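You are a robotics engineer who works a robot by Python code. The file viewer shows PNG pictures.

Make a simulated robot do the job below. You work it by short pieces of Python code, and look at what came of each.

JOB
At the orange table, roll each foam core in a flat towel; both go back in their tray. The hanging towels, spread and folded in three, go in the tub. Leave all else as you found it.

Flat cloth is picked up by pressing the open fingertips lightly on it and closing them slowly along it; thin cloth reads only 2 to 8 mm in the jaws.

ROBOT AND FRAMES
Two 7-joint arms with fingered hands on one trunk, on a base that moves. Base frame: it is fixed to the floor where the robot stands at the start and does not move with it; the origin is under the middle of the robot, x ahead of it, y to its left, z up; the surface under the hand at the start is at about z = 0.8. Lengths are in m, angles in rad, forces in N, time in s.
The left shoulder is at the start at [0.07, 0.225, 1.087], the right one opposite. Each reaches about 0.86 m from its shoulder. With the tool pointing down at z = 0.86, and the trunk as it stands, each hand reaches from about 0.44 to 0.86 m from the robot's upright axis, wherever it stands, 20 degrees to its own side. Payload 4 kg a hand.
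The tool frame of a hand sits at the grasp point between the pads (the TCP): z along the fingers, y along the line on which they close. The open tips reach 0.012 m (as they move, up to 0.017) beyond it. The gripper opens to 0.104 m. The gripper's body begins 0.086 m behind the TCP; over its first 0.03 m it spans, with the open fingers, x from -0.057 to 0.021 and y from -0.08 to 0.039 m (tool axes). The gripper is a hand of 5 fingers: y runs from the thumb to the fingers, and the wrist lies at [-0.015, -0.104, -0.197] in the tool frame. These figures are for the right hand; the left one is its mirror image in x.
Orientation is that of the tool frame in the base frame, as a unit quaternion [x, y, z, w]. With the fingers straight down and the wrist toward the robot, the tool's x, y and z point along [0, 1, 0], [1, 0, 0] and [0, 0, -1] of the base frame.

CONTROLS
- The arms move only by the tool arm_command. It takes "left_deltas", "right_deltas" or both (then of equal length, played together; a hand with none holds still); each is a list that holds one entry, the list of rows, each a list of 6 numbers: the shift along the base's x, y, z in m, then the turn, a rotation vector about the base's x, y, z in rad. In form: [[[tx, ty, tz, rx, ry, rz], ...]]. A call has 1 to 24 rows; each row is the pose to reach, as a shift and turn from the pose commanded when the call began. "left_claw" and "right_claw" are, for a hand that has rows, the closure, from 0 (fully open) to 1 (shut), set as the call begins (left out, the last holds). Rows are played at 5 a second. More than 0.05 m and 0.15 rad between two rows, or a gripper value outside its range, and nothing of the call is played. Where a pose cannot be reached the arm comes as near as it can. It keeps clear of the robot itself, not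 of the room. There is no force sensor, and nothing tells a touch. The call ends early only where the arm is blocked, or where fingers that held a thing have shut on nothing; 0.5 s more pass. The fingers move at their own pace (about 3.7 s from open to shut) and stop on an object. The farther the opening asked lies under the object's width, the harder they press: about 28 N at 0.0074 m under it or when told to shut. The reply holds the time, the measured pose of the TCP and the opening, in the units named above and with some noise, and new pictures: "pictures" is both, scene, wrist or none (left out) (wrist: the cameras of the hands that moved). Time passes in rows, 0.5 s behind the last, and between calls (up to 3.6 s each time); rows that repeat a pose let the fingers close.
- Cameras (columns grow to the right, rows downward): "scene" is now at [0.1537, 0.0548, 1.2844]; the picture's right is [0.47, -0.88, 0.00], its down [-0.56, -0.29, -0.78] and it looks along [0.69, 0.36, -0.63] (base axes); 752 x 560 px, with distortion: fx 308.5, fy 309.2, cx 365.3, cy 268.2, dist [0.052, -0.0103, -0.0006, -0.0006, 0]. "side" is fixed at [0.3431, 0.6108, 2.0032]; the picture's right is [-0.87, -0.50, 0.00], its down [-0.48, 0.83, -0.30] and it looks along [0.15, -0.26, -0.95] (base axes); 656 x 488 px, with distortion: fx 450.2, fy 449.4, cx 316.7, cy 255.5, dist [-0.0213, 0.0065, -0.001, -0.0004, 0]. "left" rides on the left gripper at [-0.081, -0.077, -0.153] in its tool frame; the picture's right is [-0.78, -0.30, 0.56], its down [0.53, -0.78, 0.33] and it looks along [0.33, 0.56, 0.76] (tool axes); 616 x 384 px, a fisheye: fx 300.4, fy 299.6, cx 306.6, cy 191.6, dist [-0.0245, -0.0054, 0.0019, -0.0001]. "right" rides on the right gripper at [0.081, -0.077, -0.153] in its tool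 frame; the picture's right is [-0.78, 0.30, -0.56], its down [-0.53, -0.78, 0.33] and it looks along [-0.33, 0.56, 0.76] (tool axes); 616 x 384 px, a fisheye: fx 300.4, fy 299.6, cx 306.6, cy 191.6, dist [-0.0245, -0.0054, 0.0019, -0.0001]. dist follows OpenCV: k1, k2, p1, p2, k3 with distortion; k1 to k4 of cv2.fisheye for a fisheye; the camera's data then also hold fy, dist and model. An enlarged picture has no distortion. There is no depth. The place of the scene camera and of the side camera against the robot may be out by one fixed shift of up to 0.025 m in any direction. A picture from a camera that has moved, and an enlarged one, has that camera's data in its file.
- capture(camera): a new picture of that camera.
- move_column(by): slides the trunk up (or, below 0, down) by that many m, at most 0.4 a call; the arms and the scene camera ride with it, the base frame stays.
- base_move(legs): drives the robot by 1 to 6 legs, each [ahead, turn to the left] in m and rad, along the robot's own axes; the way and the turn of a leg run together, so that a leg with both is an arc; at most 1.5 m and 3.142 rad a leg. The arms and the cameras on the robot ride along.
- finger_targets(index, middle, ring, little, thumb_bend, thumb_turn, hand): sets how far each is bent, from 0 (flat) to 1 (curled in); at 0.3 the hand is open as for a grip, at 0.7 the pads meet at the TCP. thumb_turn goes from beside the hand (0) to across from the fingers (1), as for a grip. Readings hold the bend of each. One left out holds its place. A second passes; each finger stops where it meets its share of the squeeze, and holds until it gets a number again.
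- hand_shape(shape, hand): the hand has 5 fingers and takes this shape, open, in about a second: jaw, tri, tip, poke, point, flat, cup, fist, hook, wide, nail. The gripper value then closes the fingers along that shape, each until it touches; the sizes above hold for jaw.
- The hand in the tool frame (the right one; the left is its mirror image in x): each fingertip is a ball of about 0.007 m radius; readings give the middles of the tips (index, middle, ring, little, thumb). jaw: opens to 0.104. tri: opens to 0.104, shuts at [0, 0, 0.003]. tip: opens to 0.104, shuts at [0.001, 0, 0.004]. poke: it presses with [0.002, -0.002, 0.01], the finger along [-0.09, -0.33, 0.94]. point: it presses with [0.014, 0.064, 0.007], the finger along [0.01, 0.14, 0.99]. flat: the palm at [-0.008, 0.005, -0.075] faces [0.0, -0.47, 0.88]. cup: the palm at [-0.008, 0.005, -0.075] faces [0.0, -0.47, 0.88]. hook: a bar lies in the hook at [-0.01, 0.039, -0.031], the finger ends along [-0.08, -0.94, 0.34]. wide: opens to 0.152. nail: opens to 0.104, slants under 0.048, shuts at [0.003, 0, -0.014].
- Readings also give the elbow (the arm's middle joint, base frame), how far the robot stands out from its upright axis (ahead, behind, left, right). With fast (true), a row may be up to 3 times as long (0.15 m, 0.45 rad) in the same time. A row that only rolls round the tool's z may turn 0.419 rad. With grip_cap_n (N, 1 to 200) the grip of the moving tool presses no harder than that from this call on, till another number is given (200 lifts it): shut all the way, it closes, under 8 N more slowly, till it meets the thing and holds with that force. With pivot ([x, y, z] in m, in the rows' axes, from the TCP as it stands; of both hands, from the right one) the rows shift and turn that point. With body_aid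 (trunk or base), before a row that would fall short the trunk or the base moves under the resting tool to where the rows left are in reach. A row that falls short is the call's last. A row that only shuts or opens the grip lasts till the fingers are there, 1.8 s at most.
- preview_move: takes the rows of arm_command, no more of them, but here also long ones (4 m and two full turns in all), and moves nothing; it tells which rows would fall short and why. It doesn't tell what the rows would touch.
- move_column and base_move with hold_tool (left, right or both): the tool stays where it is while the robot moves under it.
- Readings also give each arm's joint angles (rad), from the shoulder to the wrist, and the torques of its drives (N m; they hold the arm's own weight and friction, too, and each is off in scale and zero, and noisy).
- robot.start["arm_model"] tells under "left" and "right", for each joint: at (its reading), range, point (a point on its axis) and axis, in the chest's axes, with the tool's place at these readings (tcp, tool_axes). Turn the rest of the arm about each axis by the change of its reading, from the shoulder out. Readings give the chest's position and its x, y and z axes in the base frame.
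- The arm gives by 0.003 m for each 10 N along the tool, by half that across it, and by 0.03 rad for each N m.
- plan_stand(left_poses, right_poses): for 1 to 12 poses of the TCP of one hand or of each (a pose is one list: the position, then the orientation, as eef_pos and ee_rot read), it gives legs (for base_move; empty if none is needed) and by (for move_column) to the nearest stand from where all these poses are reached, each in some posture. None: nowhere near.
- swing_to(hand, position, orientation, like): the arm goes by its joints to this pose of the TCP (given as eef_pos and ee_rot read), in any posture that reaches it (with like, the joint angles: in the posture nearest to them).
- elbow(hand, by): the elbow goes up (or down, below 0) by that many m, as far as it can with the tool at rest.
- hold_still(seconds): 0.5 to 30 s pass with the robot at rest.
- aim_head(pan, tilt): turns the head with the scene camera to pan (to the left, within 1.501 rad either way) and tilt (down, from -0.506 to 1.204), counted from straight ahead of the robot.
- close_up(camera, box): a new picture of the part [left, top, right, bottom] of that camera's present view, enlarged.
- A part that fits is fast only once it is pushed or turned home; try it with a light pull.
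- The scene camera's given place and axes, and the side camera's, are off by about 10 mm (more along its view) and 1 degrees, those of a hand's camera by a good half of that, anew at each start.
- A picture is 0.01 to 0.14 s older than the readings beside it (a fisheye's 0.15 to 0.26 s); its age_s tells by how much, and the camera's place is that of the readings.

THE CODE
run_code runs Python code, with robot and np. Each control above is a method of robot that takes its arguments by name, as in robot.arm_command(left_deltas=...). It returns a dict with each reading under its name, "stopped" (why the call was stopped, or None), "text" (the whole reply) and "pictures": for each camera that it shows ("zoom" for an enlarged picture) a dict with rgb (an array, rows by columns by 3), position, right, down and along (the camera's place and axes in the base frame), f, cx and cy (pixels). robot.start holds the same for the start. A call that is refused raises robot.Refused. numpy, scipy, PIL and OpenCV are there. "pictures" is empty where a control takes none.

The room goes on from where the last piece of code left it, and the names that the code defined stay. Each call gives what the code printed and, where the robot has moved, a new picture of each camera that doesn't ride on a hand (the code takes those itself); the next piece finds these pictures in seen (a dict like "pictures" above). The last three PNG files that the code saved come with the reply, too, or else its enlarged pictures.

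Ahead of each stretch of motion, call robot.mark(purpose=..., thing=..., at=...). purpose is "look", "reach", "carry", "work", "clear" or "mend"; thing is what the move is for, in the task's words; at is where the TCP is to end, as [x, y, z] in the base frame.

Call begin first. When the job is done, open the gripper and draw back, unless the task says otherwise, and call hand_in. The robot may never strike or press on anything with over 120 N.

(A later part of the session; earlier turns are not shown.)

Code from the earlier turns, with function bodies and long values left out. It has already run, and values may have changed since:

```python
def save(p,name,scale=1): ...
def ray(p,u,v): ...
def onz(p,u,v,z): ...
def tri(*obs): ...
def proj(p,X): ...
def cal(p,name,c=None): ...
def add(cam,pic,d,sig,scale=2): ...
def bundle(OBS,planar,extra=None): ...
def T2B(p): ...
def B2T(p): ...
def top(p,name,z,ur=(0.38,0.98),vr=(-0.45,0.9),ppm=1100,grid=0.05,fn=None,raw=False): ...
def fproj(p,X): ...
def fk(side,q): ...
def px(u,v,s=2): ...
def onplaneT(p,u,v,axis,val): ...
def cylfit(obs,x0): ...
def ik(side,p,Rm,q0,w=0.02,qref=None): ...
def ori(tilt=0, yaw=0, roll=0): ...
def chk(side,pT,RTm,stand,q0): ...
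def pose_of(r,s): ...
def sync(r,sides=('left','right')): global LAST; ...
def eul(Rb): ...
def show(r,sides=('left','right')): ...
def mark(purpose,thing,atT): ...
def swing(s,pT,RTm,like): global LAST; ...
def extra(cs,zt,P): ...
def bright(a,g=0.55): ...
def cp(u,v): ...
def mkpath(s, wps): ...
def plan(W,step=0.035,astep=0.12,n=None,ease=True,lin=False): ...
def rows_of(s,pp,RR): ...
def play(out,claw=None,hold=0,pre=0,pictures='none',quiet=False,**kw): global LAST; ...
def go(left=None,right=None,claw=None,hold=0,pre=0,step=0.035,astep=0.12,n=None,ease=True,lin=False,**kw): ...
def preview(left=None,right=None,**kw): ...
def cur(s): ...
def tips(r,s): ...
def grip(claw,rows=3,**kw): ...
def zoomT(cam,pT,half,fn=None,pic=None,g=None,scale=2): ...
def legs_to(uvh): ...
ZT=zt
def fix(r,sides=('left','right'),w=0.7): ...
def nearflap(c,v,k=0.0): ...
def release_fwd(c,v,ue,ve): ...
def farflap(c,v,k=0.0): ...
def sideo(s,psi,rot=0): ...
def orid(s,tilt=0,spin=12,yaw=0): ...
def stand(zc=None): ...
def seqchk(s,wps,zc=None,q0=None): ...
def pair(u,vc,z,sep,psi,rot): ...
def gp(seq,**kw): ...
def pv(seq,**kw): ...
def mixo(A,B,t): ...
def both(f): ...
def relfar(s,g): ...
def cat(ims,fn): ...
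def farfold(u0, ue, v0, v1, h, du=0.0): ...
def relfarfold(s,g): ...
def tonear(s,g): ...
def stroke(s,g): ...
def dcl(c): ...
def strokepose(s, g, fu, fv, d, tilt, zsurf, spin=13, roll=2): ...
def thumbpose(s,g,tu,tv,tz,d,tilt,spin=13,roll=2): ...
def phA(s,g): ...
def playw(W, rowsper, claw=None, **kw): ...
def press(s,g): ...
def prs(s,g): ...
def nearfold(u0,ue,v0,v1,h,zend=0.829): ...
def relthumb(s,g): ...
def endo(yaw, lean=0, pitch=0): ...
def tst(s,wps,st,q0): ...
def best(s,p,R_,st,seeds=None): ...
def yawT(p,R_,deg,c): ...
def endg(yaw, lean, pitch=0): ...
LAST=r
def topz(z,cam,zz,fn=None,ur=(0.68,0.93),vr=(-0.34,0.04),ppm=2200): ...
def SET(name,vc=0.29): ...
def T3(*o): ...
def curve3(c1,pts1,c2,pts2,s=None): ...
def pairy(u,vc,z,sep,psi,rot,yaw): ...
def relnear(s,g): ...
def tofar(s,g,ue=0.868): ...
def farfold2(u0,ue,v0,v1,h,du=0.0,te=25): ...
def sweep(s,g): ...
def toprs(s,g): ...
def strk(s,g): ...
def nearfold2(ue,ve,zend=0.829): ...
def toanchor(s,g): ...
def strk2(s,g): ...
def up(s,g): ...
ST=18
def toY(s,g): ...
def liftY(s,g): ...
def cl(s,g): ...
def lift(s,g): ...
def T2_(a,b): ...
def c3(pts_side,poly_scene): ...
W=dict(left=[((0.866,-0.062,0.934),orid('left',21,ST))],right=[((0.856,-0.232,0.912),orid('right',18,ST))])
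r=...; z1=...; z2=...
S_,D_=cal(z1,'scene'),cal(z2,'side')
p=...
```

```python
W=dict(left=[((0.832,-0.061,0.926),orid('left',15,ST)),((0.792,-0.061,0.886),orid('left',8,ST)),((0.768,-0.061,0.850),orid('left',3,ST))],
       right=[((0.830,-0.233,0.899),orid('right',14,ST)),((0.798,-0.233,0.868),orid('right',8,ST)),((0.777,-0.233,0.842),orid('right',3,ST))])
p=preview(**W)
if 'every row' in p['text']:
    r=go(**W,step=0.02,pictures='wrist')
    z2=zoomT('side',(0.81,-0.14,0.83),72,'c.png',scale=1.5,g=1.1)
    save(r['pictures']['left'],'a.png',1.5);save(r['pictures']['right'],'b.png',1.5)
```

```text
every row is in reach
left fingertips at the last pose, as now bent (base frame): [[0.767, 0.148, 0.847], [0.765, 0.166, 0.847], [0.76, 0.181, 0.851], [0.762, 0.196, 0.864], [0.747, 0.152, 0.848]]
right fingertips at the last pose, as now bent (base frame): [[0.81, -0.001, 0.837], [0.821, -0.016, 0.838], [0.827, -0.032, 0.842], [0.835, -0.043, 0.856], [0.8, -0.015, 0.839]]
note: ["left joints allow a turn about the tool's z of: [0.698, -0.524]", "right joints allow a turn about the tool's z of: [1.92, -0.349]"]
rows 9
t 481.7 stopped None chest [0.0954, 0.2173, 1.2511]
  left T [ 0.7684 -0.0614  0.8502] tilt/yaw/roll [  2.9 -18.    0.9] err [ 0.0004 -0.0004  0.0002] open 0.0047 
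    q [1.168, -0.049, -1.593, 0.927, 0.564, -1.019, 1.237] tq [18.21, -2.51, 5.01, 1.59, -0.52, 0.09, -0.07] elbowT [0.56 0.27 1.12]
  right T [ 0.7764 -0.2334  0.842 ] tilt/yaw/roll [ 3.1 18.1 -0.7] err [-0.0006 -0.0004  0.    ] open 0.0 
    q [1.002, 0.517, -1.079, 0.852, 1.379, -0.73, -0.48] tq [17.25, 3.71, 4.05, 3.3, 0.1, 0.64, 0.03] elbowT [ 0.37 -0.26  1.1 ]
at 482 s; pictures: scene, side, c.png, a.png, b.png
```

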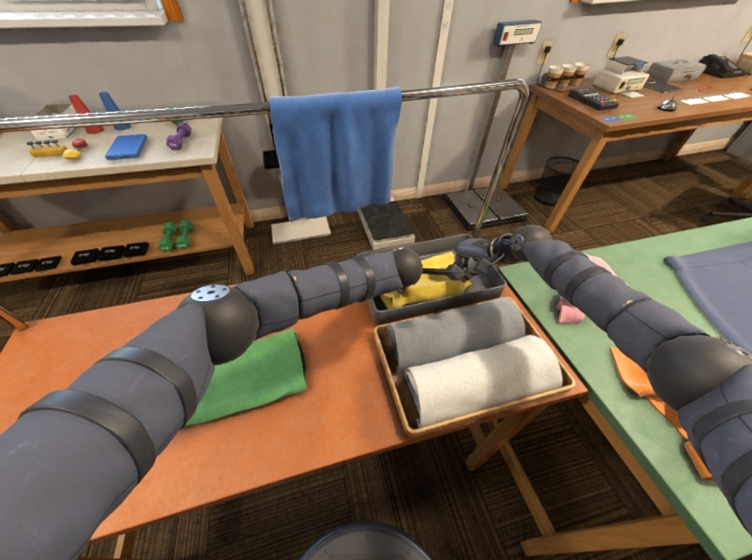

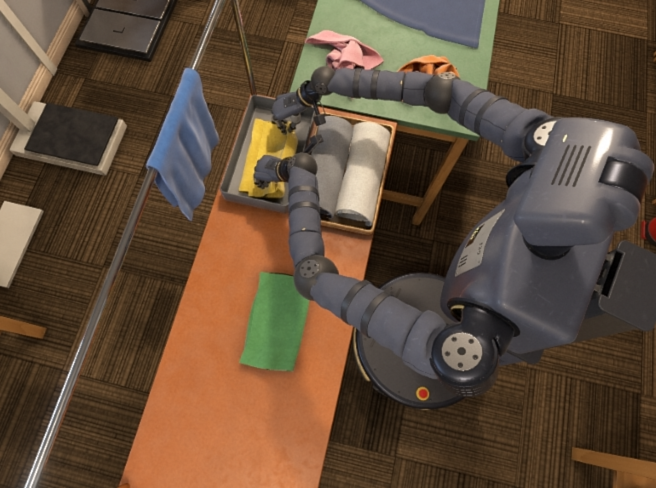

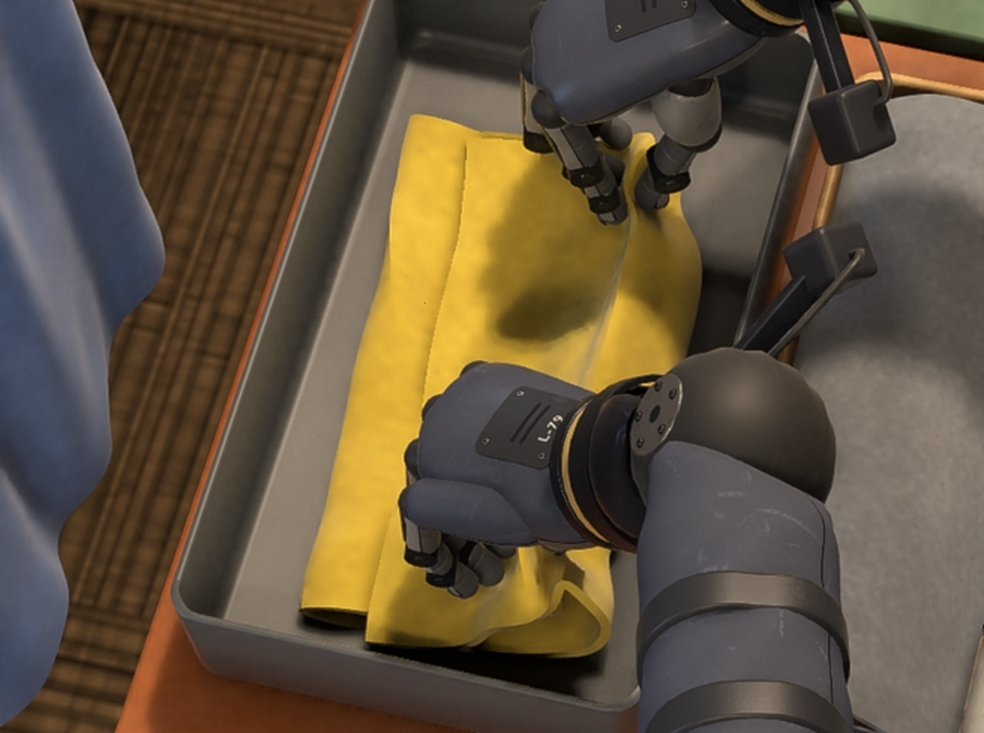

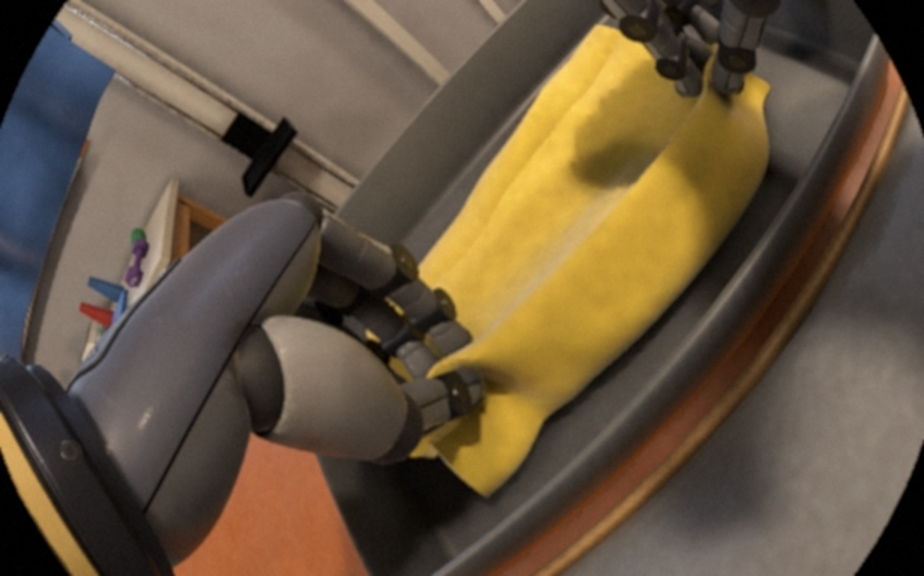

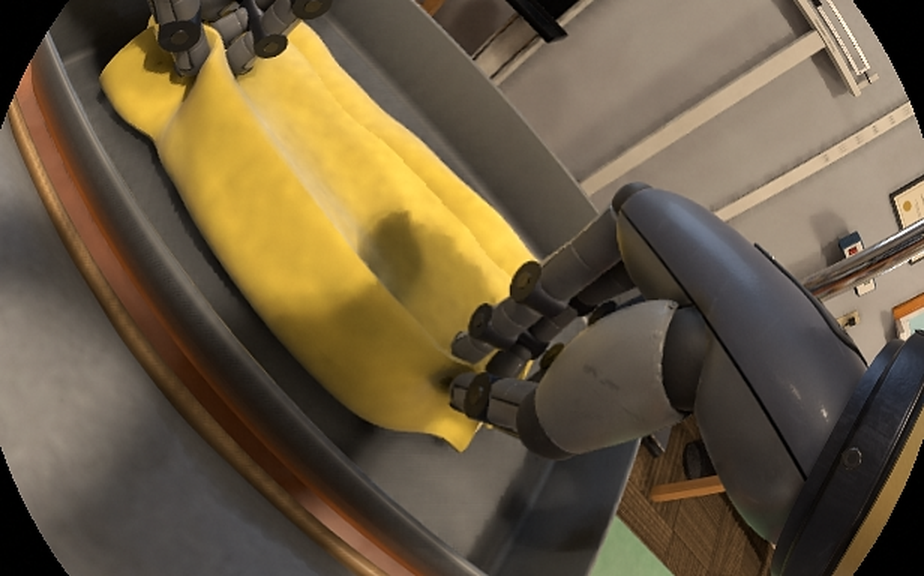

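```python
UE={'left':(0.769,-0.060),'right':(0.772,-0.233)}
r=go(**both(lambda s,g:[((*UE[s],0.8245),orid(s,1,ST))]),n=3,ease=False)
if not r['stopped']:
    mark('clear','yellow towel',(0.75,-0.19,0.93))
    r=go(**both(lambda s,g:[((UE[s][0]-0.002,UE[s][1],0.8230),orid(s,1,ST))]),claw={'left':0.52,'right':0.52},n=8,ease=False,lin=True)
    print(tips(r,'left').round(4));print(tips(r,'right').round(4))
    if not r['stopped']:
        r=go(**both(lambda s,g:[((UE[s][0]-0.002,UE[s][1],0.87),orid(s,1,ST)),((0.745,-0.10+g*0.092,0.93),orid(s,2,16,-8))]),n=7,pictures='wrist')
    z2=zoomT('side',(0.81,-0.14,0.83),72,'c.png',scale=1.5,g=1.1)
    save(r['pictures']['left'],'a.png',1.5);save(r['pictures']['right'],'b.png',1.5)
```

```text
note: ["left joints allow a turn about the tool's z of: [0.698, -0.349]", "right joints allow a turn about the tool's z of: [1.745, -0.349]"]
rows 3
t 483.0 stopped None chest [0.0939, 0.2176, 1.2513]
  left T [ 0.7692 -0.0612  0.8299] tilt/yaw/roll [  1.2 -18.1   0.3] err [ 0.0002 -0.0012  0.0054] open 0.005 
    q [1.136, -0.082, -1.58, 0.826, 0.588, -0.958, 1.187] tq [13.75, -1.65, 2.67, 1.51, 0.08, -0.32, -0.02] elbowT [0.55 0.26 1.11]
  right T [ 0.7724 -0.2332  0.8282] tilt/yaw/roll [ 1.3 18.1 -0.3] err [ 0.0004 -0.0002  0.0037] open 0.0 
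    q [1.0, 0.485, -1.079, 0.791, 1.386, -0.744, -0.508] tq [14.82, 3.1, 2.67, 1.48, 0.06, -0.11, -0.15] elbowT [ 0.37 -0.25  1.1 ]
note: ["left joints allow a turn about the tool's z of: [0.698, -0.349]", "right joints allow a turn about the tool's z of: [1.745, -0.349]"]
rows 8
t 486.6 stopped None chest [0.0945, 0.2174, 1.2512]
  left T [ 0.7668 -0.0602  0.8252] tilt/yaw/roll [  1.  -18.1   0.3] err [-0.0002 -0.0002  0.0022] open 0.0375 
    q [1.129, -0.08, -1.585, 0.831, 0.579, -0.962, 1.196] tq [16.21, -3.07, 3.76, 1.77, -0.16, 0.08, -0.03] elbowT [0.55 0.26 1.11]
  right T [ 0.7699 -0.2335  0.825 ] tilt/yaw/roll [ 1.3 18.1 -0.3] err [-0.0001 -0.0005  0.002 ] open 0.0496 
    q [0.991, 0.492, -1.079, 0.803, 1.384, -0.738, -0.504] tq [14.43, 3.72, 2.69, 2.78, 0.09, -0.06, 0.0] elbowT [ 0.37 -0.26  1.1 ]
[[ 0.7881 -0.0731  0.8214]
 [ 0.7959 -0.0578  0.822 ]
 [ 0.7951 -0.0415  0.8243]
 [ 0.8019 -0.0266  0.8386]
 [ 0.7429 -0.0527  0.823 ]]
[[ 0.7992 -0.2184  0.8219]
 [ 0.8043 -0.2345  0.8214]
 [ 0.8101 -0.2481  0.826 ]
 [ 0.8156 -0.2631  0.8387]
 [ 0.7385 -0.2432  0.8209]]
note: ["left joints allow a turn about the tool's z of: [1.745, -1.396]", "right joints allow a turn about the tool's z of: [2.269, -1.222]"]
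rows 7
t 488.5 stopped None chest [0.0952, 0.2173, 1.2519]
  left T [ 0.7444 -0.0084  0.9306] tilt/yaw/roll [  2.2 -24.    0.5] err [-0.0006 -0.0004  0.0006] open 0.0502 
    q [1.279, 0.229, -1.555, 1.412, 0.661, -1.175, 1.196] tq [18.43, -1.24, 6.89, 1.41, -0.56, 0.3, -0.04] elbowT [0.59 0.35 1.16]
  right T [ 0.7443 -0.1928  0.9302] tilt/yaw/roll [ 2.   8.  -0.6] err [-0.0007 -0.0008  0.0002] open 0.0499 
    q [1.063, 0.695, -1.145, 1.375, 1.016, -0.911, 0.246] tq [15.88, 2.88, 5.87, 2.61, -0.07, 0.58, -0.07] elbowT [ 0.34 -0.3   1.13]
at 488 s; pictures: scene, side, c.png, a.png, b.png
```

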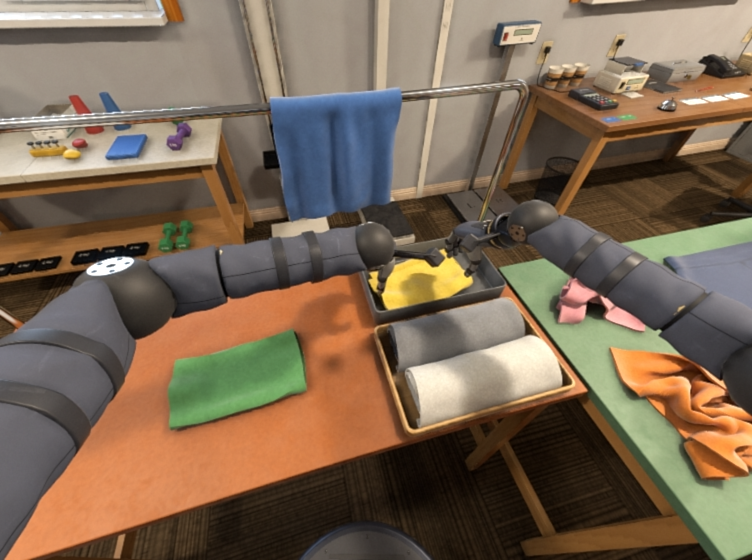

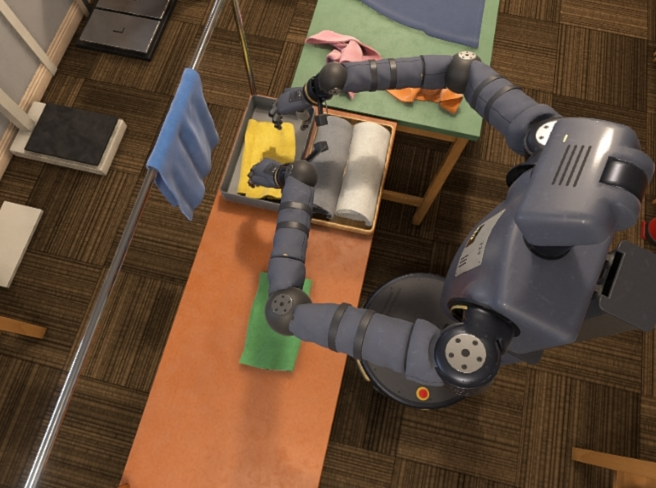

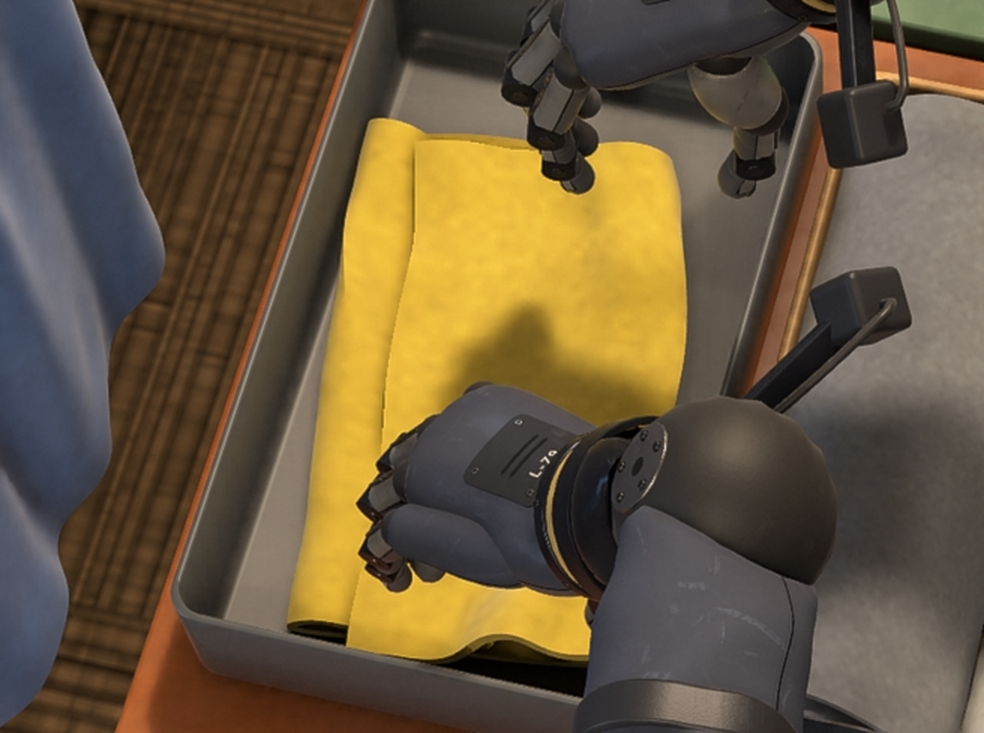

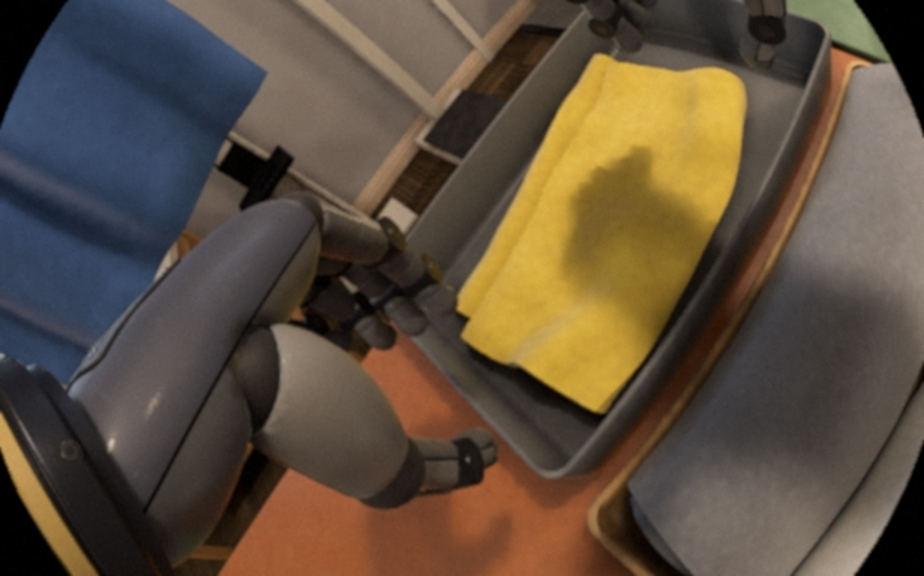

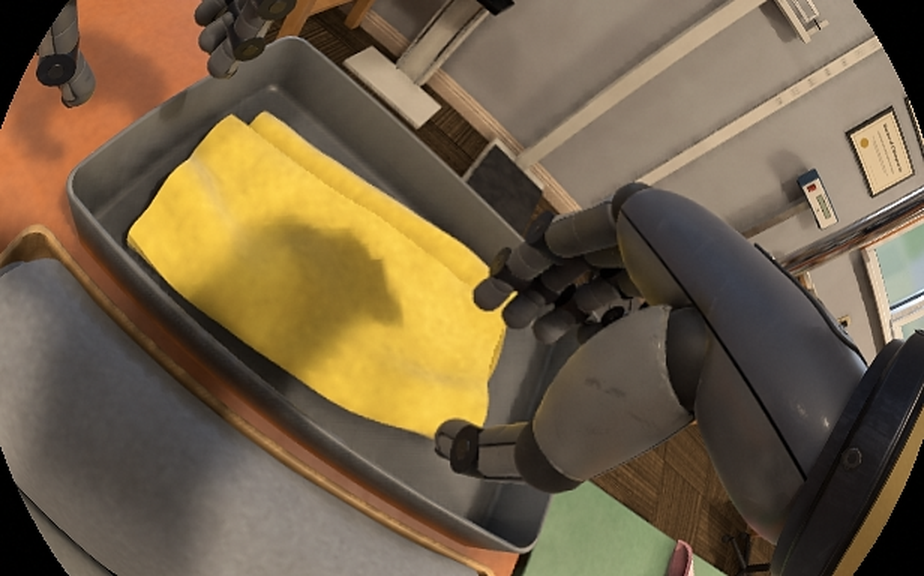

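```python
topz(z2,'side',0.818).save('a.png')
ST=15;hg=0.093;vg=0.324
PG={'left':(0.630,vg+hg),'right':(0.636,vg-hg)}
def toG(s,g):
    p,R_=cur(s);u,v=PG[s]
    return [((0.70,p[1]+0.55*(v-p[1]),0.925),orid(s,1,ST,-4)),((u+0.006,v-0.03,0.89),orid(s,1,ST)),((u,v,0.852),orid(s,1,ST))]
p=preview(**both(lambda s,g:toG(s,g)+[((*PG[s],0.818),orid(s,1,ST))]))
for s,g in (('left',1),('right',-1)): seqchk(s,toG(s,g)+[((*PG[s],0.818),orid(s,1,ST))])
```

```text
every row is in reach
left fingertips at the last pose, as now bent (base frame): [[0.521, 0.57, 0.815], [0.521, 0.587, 0.816], [0.521, 0.603, 0.819], [0.523, 0.619, 0.831], [0.456, 0.574, 0.816]]
right fingertips at the last pose, as now bent (base frame): [[0.571, 0.419, 0.815], [0.58, 0.405, 0.815], [0.589, 0.392, 0.819], [0.598, 0.38, 0.831], [0.518, 0.381, 0.815]]
   left [0.7   0.226 0.925] [ 1.02  0.92 -1.36  2.06  0.57 -1.22  1.17] 0.0 elbow [0.52 0.57 1.14]
   left [0.636 0.387 0.89 ] [ 0.73  1.45 -1.33  2.26  0.4  -0.87  1.27] 0.0 elbow [0.41 0.68 1.21]
   left [0.63  0.417 0.852] [ 0.56  1.47 -1.29  2.18  0.26 -0.73  1.35] 0.0 elbow [0.4  0.69 1.21]
   left [0.63  0.417 0.818] [ 0.44  1.4  -1.24  2.1   0.17 -0.71  1.39] 0.0 elbow [0.4  0.68 1.19]
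   right [0.7   0.041 0.925] [ 0.96  0.36 -1.18  1.67  0.58 -1.23  0.72] 0.0 elbow [ 0.39 -0.22  1.08]
   right [0.642 0.201 0.89 ] [ 0.83  0.04 -1.3   1.63  0.32 -1.36  0.87] 0.0 elbow [ 0.4  -0.11  1.03]
   right [0.636 0.231 0.852] [ 0.74 -0.04 -1.32  1.52  0.21 -1.29  0.88] 0.0 elbow [ 0.39 -0.08  1.01]
   right [0.636 0.231 0.818] [ 0.68 -0.05 -1.32  1.44  0.16 -1.21  0.86] 0.0 elbow [ 0.37 -0.07  1.  ]
at 488 s; pictures: scene, side, a.png
```

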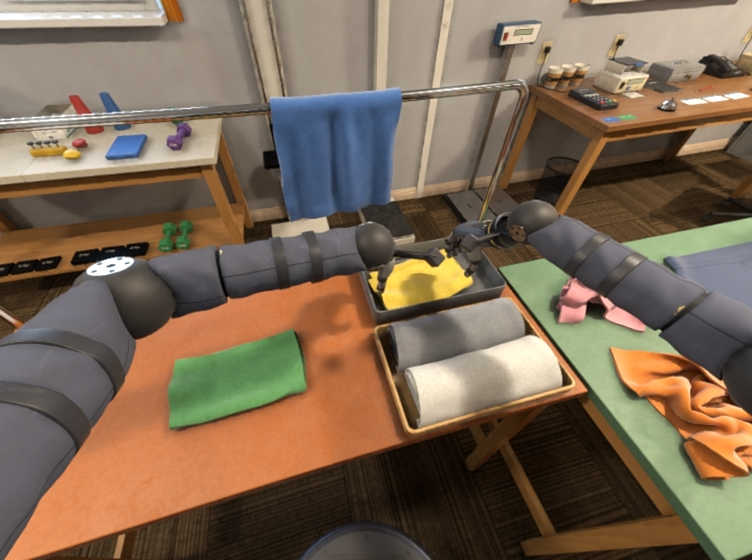

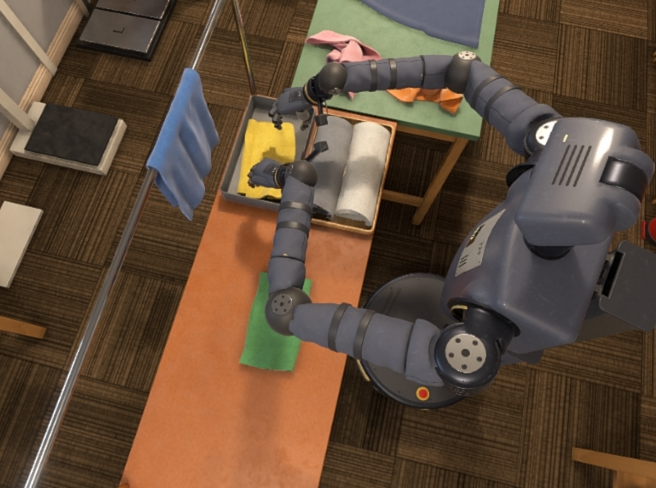

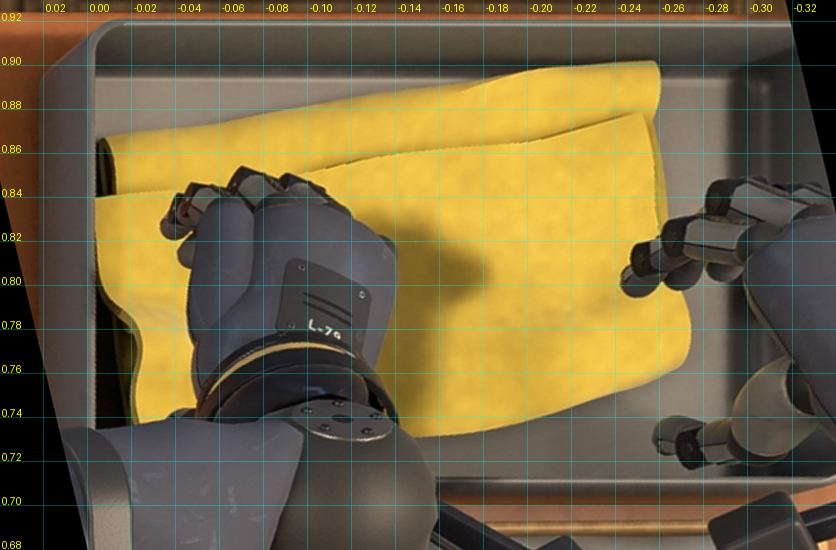

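```python
zr=zoomT('right',(0.79,-0.24,0.82),95,'a.png',scale=1.4)
zl=zoomT('left',(0.79,-0.24,0.82),70,'b.png',scale=1.4)
zs=zoomT('scene',(0.80,-0.15,0.82),66,'c.png',scale=1.4)
```

```text
at 488 s; pictures: a.png, b.png, c.png
```

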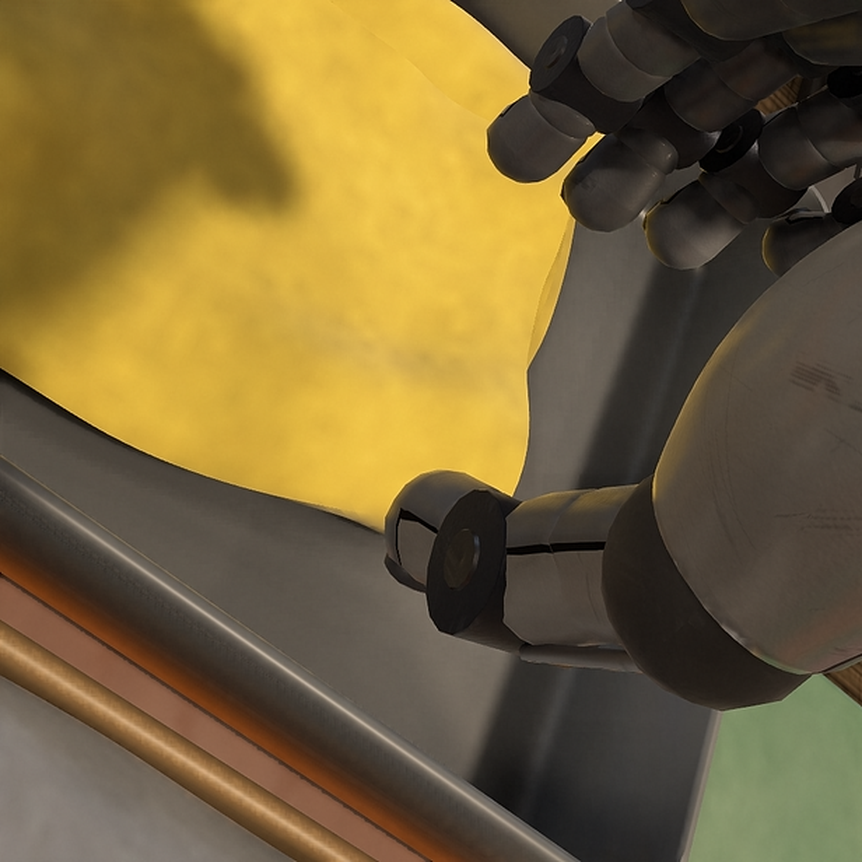

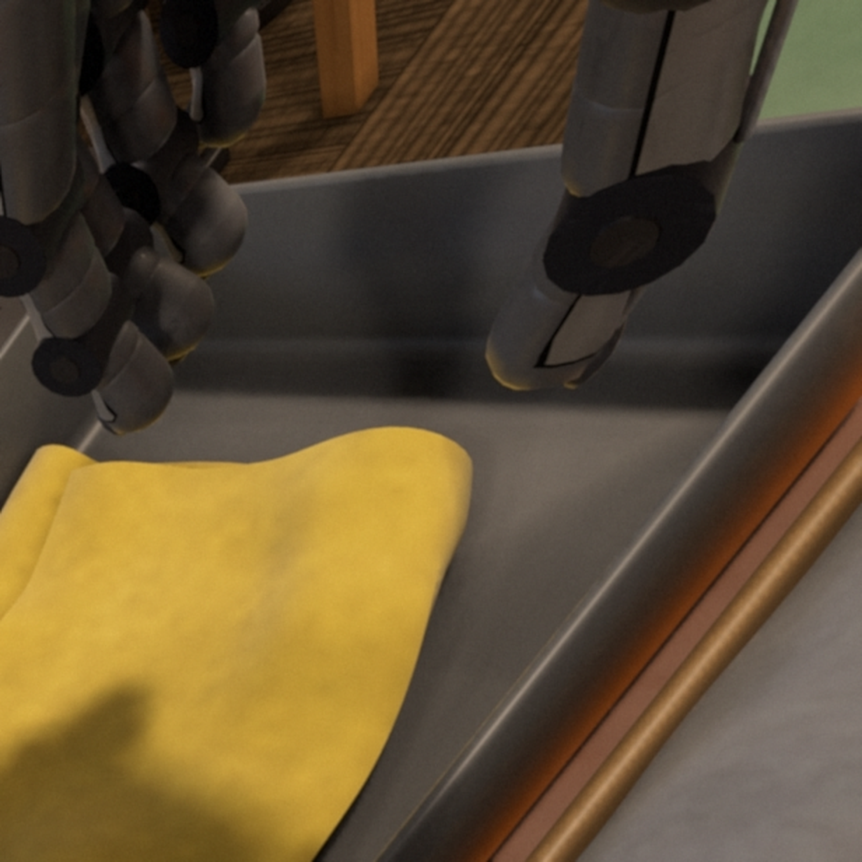

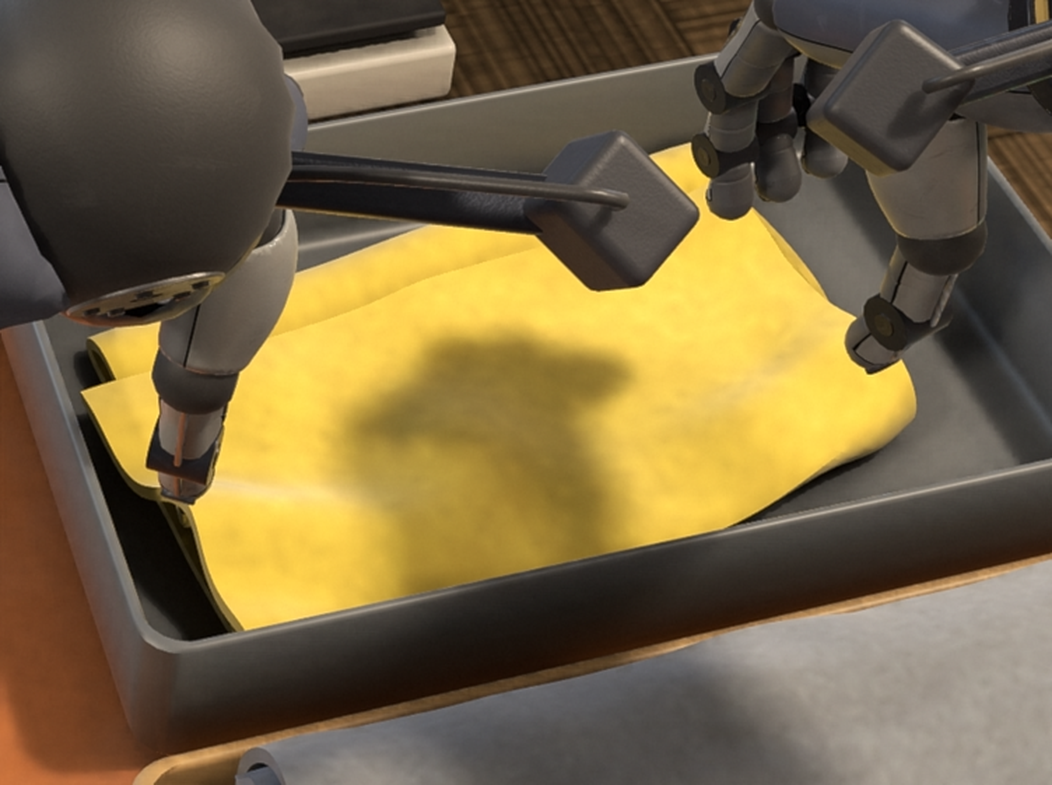

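```python
mark('reach','folded green towel',(*PG['right'],0.818))
r=go(**both(toG),step=0.04,claw={'left':0.54,'right':0.54},pictures='wrist')
print(tips(r,'left').round(4));print(tips(r,'right').round(4))
i1=top(r['pictures']['left'],'left',ZT+0.014,ur=(0.56,0.76),vr=(0.32,0.49),ppm=3500,grid=0.01)
i2=top(r['pictures']['right'],'right',ZT+0.014,ur=(0.56,0.76),vr=(0.16,0.33),ppm=3500,grid=0.01)
cat([i1,i2],'w.png')
z2=zoomT('side',(0.81,-0.14,0.83),72);topz(z2,'side',0.818).save('a.png')
zs=zoomT('scene',(0.80,-0.15,0.82),60,'c.png',scale=1.4)
```

```text
note: ["left joints allow a turn about the tool's z of: [0.349, -2.094]", "right joints allow a turn about the tool's z of: [0.698, -1.92]"]
rows 14
t 492.3 stopped None chest [0.0952, 0.2176, 1.2507]
  left T [0.6303 0.4164 0.853 ] tilt/yaw/roll [  1.  -15.2   0.3] err [ 0.0003 -0.0006  0.001 ] open 0.048 
    q [0.958, 1.47, -1.7, 2.18, 0.251, -0.726, 1.389] tq [6.88, 6.15, 5.29, 2.66, -0.39, 0.06, -0.05] elbowT [0.4  0.69 1.22]
  right T [0.6353 0.2309 0.8523] tilt/yaw/roll [ 1.1 14.9 -0.3] err [-0.0007 -0.0001  0.0003] open 0.0474 
    q [0.873, -0.012, -1.463, 1.531, 0.307, -1.265, 1.025] tq [12.62, -3.99, 4.75, 4.4, -0.61, 0.28, -0.01] elbowT [ 0.41 -0.1   1.04]
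[[0.6583 0.4022 0.8488]
 [0.663  0.4189 0.85  ]
 [0.6681 0.4336 0.8536]
 [0.6746 0.4495 0.8655]
 [0.5994 0.4249 0.8511]]
[[0.6635 0.2446 0.8489]
 [0.6686 0.2287 0.8491]
 [0.6739 0.2131 0.8532]
 [0.6782 0.1989 0.8647]
 [0.6043 0.2228 0.848 ]]
at 492 s; pictures: scene, side, w.png, a.png, c.png
```

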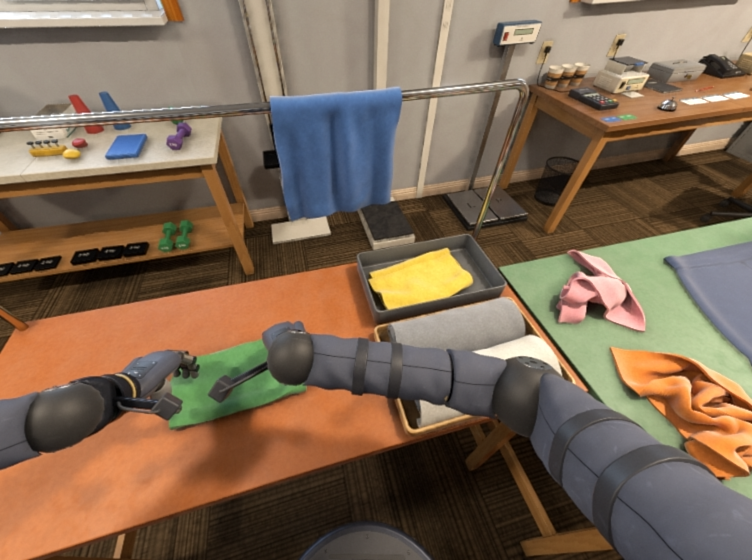

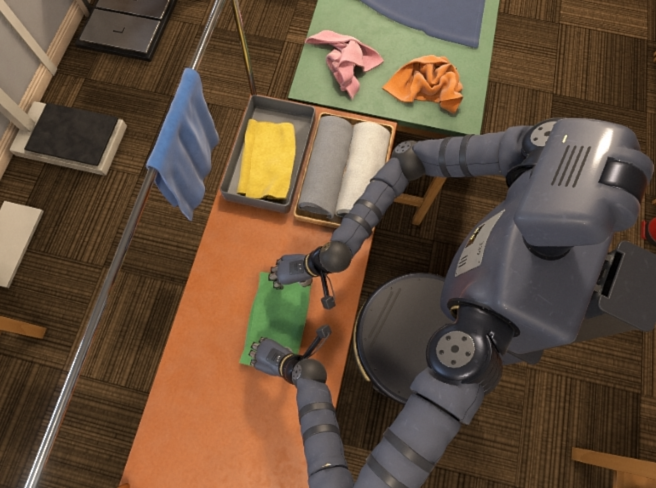

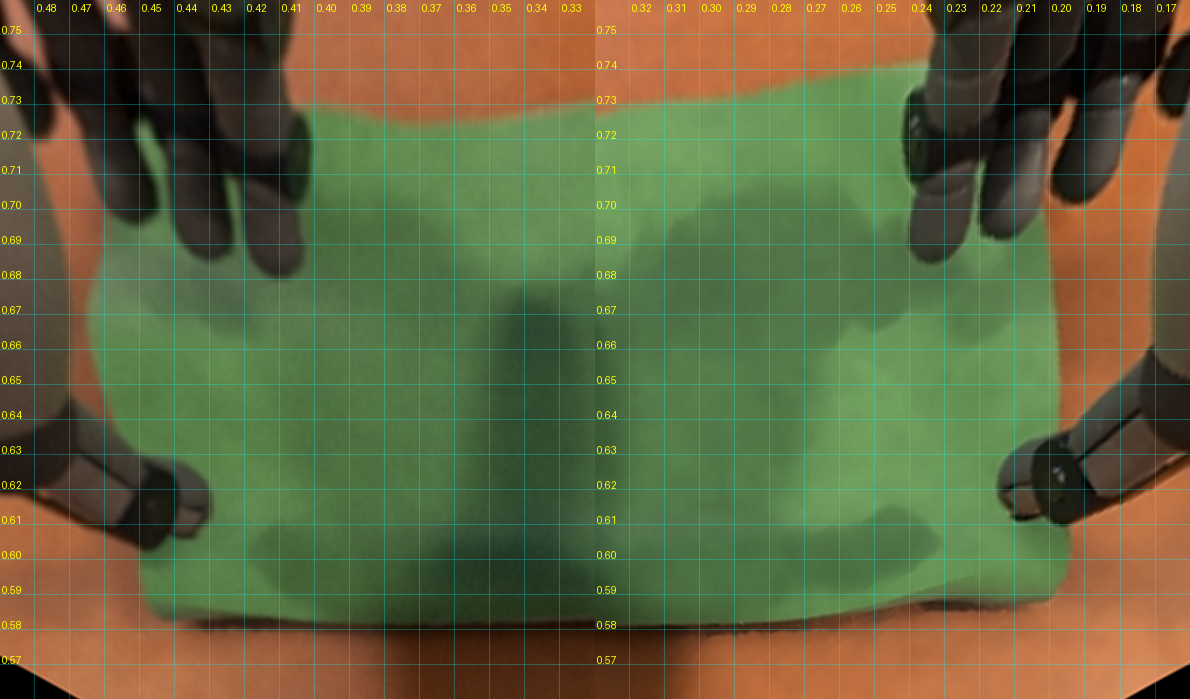

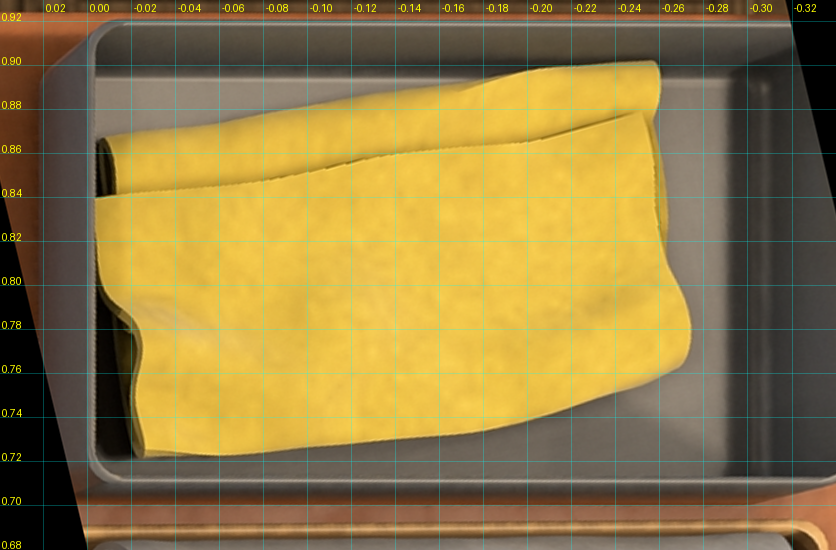

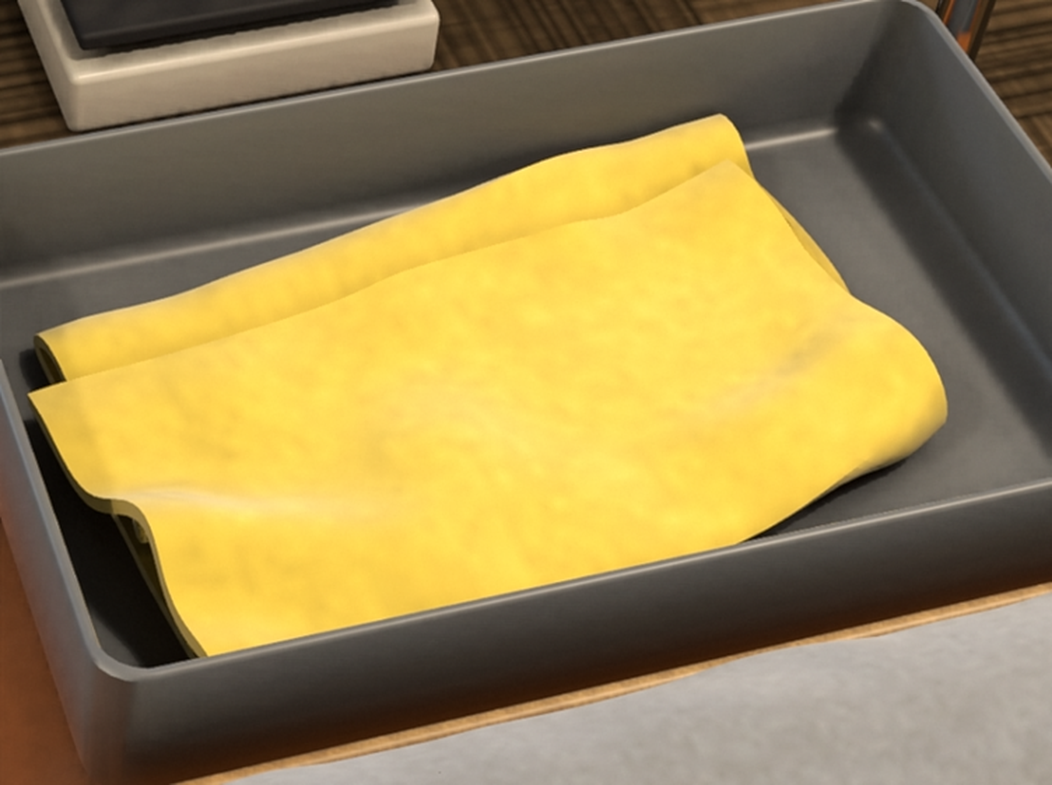

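```python
fix(LAST)
PG={'left':(0.6325,vg+hg),'right':(0.640,vg-hg)}
r=go(**both(lambda s,g:[((*PG[s],0.8178),orid(s,1,ST))]),n=4)
print(tips(r,'left').round(4));print(tips(r,'right').round(4))
if not r['stopped']:
    r=go(**both(lambda s,g:[((PG[s][0]+0.008,PG[s][1]-g*0.001,0.8178),orid(s,1,ST))]),claw={'left':1,'right':1},n=9,hold=1,ease=False,lin=True,grip_cap_n=15,pictures='wrist')
    print(r['left_bend'],r['right_bend'])
    save(bright(r['pictures']['left']['rgb'],1.3),'a.png',1.5);save(bright(r['pictures']['right']['rgb'],1.3),'b.png',1.5)
    zoomT('side',(0.65,0.325,0.83),80,'c.png',scale=1.4,g=1.2)
```

```text
note: ["left joints allow a turn about the tool's z of: [0.349, -2.094]", "right joints allow a turn about the tool's z of: [0.524, -1.745]"]
rows 4
t 493.6 stopped None chest [0.0941, 0.2169, 1.2509]
  left T [0.6324 0.4159 0.8203] tilt/yaw/roll [  1.1 -15.2   0.3] err [-0.0001 -0.0011  0.0025] open 0.0474 
    q [0.89, 1.401, -1.71, 2.094, 0.138, -0.696, 1.485] tq [5.88, 6.56, 3.7, 2.31, -0.13, 0.07, -0.06] elbowT [0.42 0.68 1.2 ]
  right T [0.6396 0.2304 0.8206] tilt/yaw/roll [ 1.2 14.9 -0.2] err [-0.0004 -0.0006  0.0028] open 0.0474 
    q [0.833, -0.023, -1.48, 1.442, 0.267, -1.18, 1.023] tq [10.32, -4.56, 3.32, 3.85, -0.23, 0.06, -0.02] elbowT [ 0.4  -0.09  1.03]
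[[0.6604 0.4017 0.8162]
 [0.6639 0.4185 0.8169]
 [0.6702 0.4331 0.821 ]
 [0.6766 0.449  0.8329]
 [0.6014 0.4241 0.8169]]
[[0.6677 0.2442 0.8172]
 [0.6728 0.2282 0.8174]
 [0.6781 0.2126 0.8215]
 [0.6824 0.1983 0.833 ]
 [0.6086 0.2223 0.8162]]
note: ["left joints allow a turn about the tool's z of: [0.349, -2.094]", "right joints allow a turn about the tool's z of: [0.524, -1.745]"]
rows 10
t 498.3 stopped None chest [0.093, 0.2165, 1.2507]
  left T [0.6381 0.4134 0.8217] tilt/yaw/roll [  1.  -15.2   0.2] err [-0.0024 -0.0026  0.0039] open 0.0 
    q [0.904, 1.391, -1.703, 2.079, 0.175, -0.691, 1.457] tq [5.51, 7.45, 3.66, 0.12, -0.42, -0.61, -0.09] elbowT [0.42 0.68 1.2 ]
  right T [0.6462 0.2333 0.8225] tilt/yaw/roll [ 1.3 14.9 -0. ] err [-0.0018  0.0013  0.0047] open 0.0 
    q [0.84, -0.038, -1.471, 1.412, 0.281, -1.164, 1.007] tq [10.85, -1.74, 3.06, 1.43, -0.69, -0.51, -0.18] elbowT [ 0.41 -0.09  1.03]
[0.68, 0.71, 0.71, 0.72, 0.64, 1.0] [0.68, 0.7, 0.72, 0.72, 0.65, 1.0]
at 498 s; pictures: scene, side, a.png, b.png, c.png
```

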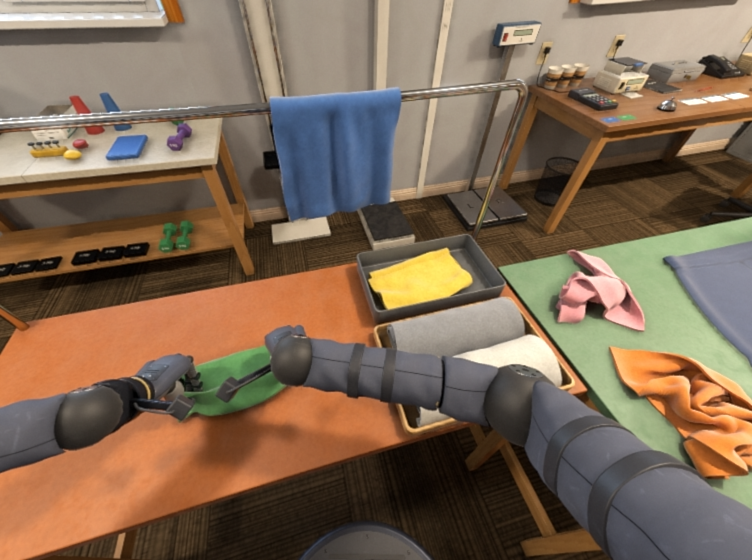

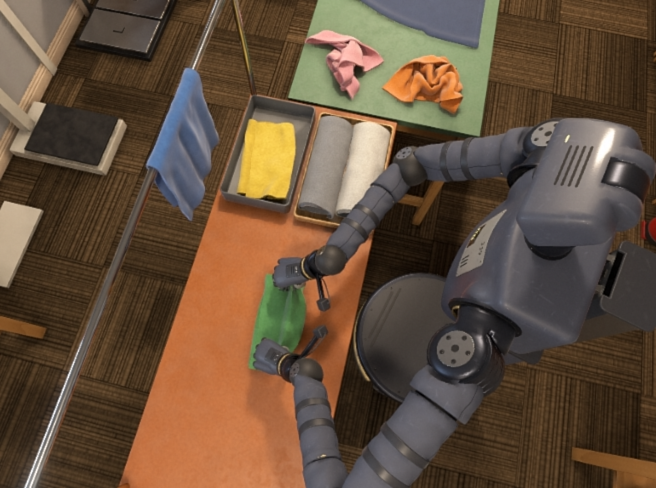

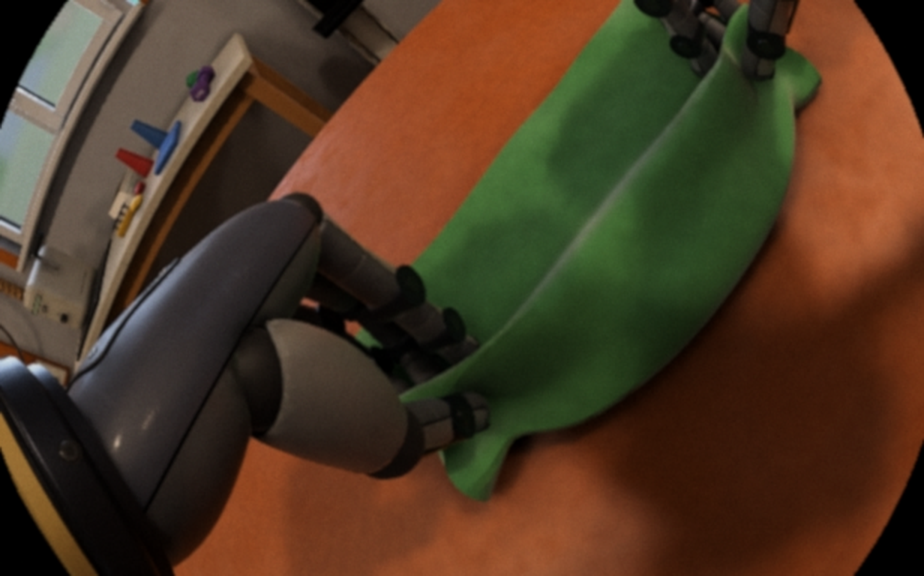

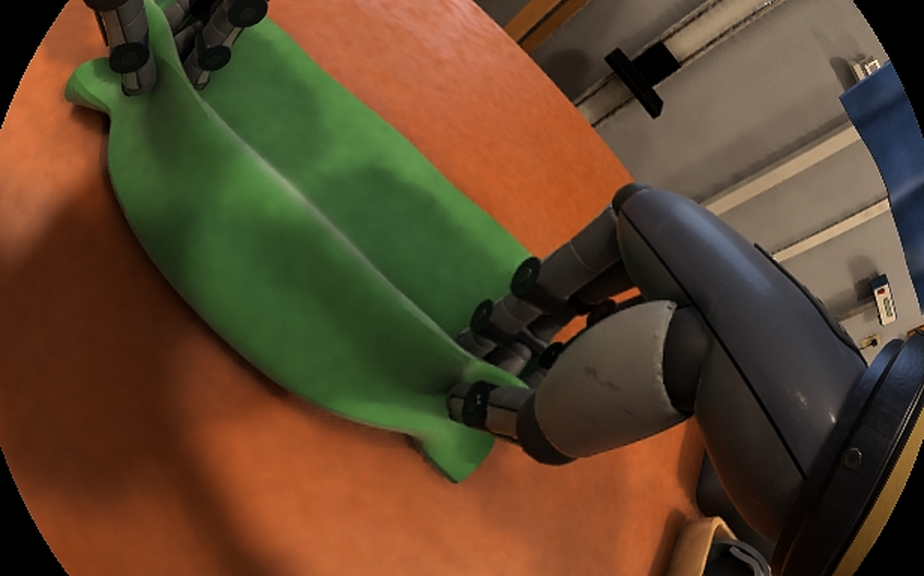

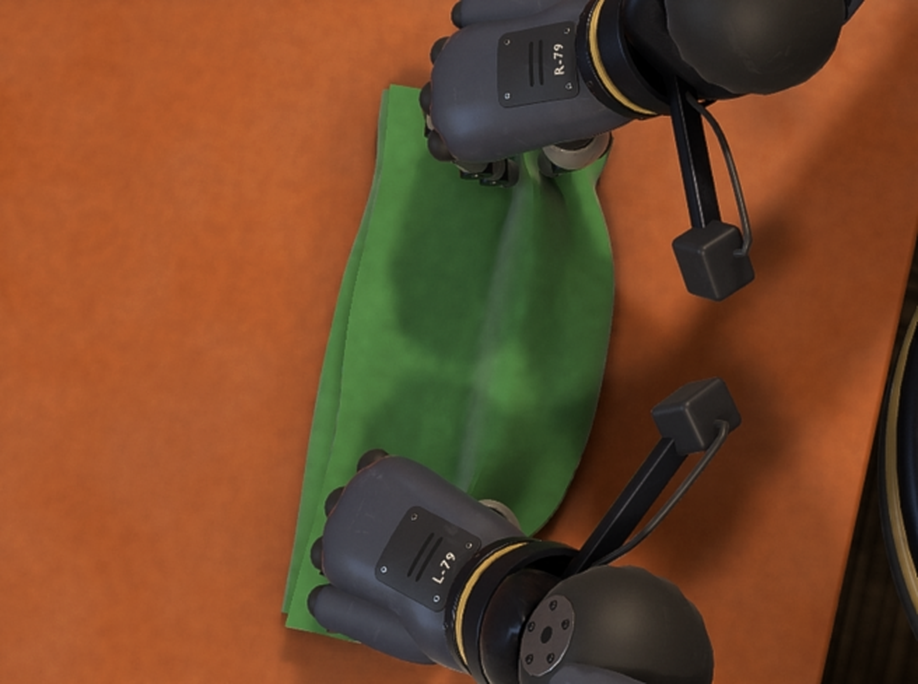

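```python
hg=0.091
mark('carry','folded green towel',(0.79,-0.146-hg,0.845))
def liftG(s,g):
    p,R_=cur(s)
    return [((p[0]+0.004,0.3235+g*hg,0.865),orid(s,2,ST)),((0.665,0.315+g*hg,0.93),orid(s,5,ST)),((0.69,0.27+g*hg,0.975),orid(s,7,ST))]
r=go(**both(liftG),step=0.025,pictures='wrist')
save(bright(r['pictures']['left']['rgb'],1.3),'a.png',1.5);save(bright(r['pictures']['right']['rgb'],1.3),'b.png',1.5)
zs=zoomT('scene',(0.69,0.27,0.92),110,'c.png',scale=1.4,g=1.2)
```

```text
note: ["left joints allow a turn about the tool's z of: [3.84, -1.92]", "right joints allow a turn about the tool's z of: [1.396, -2.269]"]
rows 10
t 500.8 stopped None chest [0.0952, 0.2175, 1.2506]
  left T [0.6899 0.3602 0.975 ] tilt/yaw/roll [  6.5 -14.8   1.7] err [-0.0001 -0.0008  0.    ] open 0.0 
    q [1.246, 1.393, -1.564, 2.271, 0.599, -0.998, 1.182] tq [8.04, 4.04, 6.32, 0.53, -0.82, -0.11, -0.03] elbowT [0.43 0.67 1.23]
  right T [0.69   0.179  0.9754] tilt/yaw/roll [ 6.7 15.  -1.6] err [-0.      0.      0.0004] open 0.0 
    q [1.07, 0.087, -1.307, 1.667, 0.463, -1.351, 0.911] tq [14.73, -1.74, 5.87, 2.54, -0.9, -0.12, -0.1] elbowT [ 0.44 -0.14  1.1 ]
at 501 s; pictures: scene, side, a.png, b.png, c.png
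```

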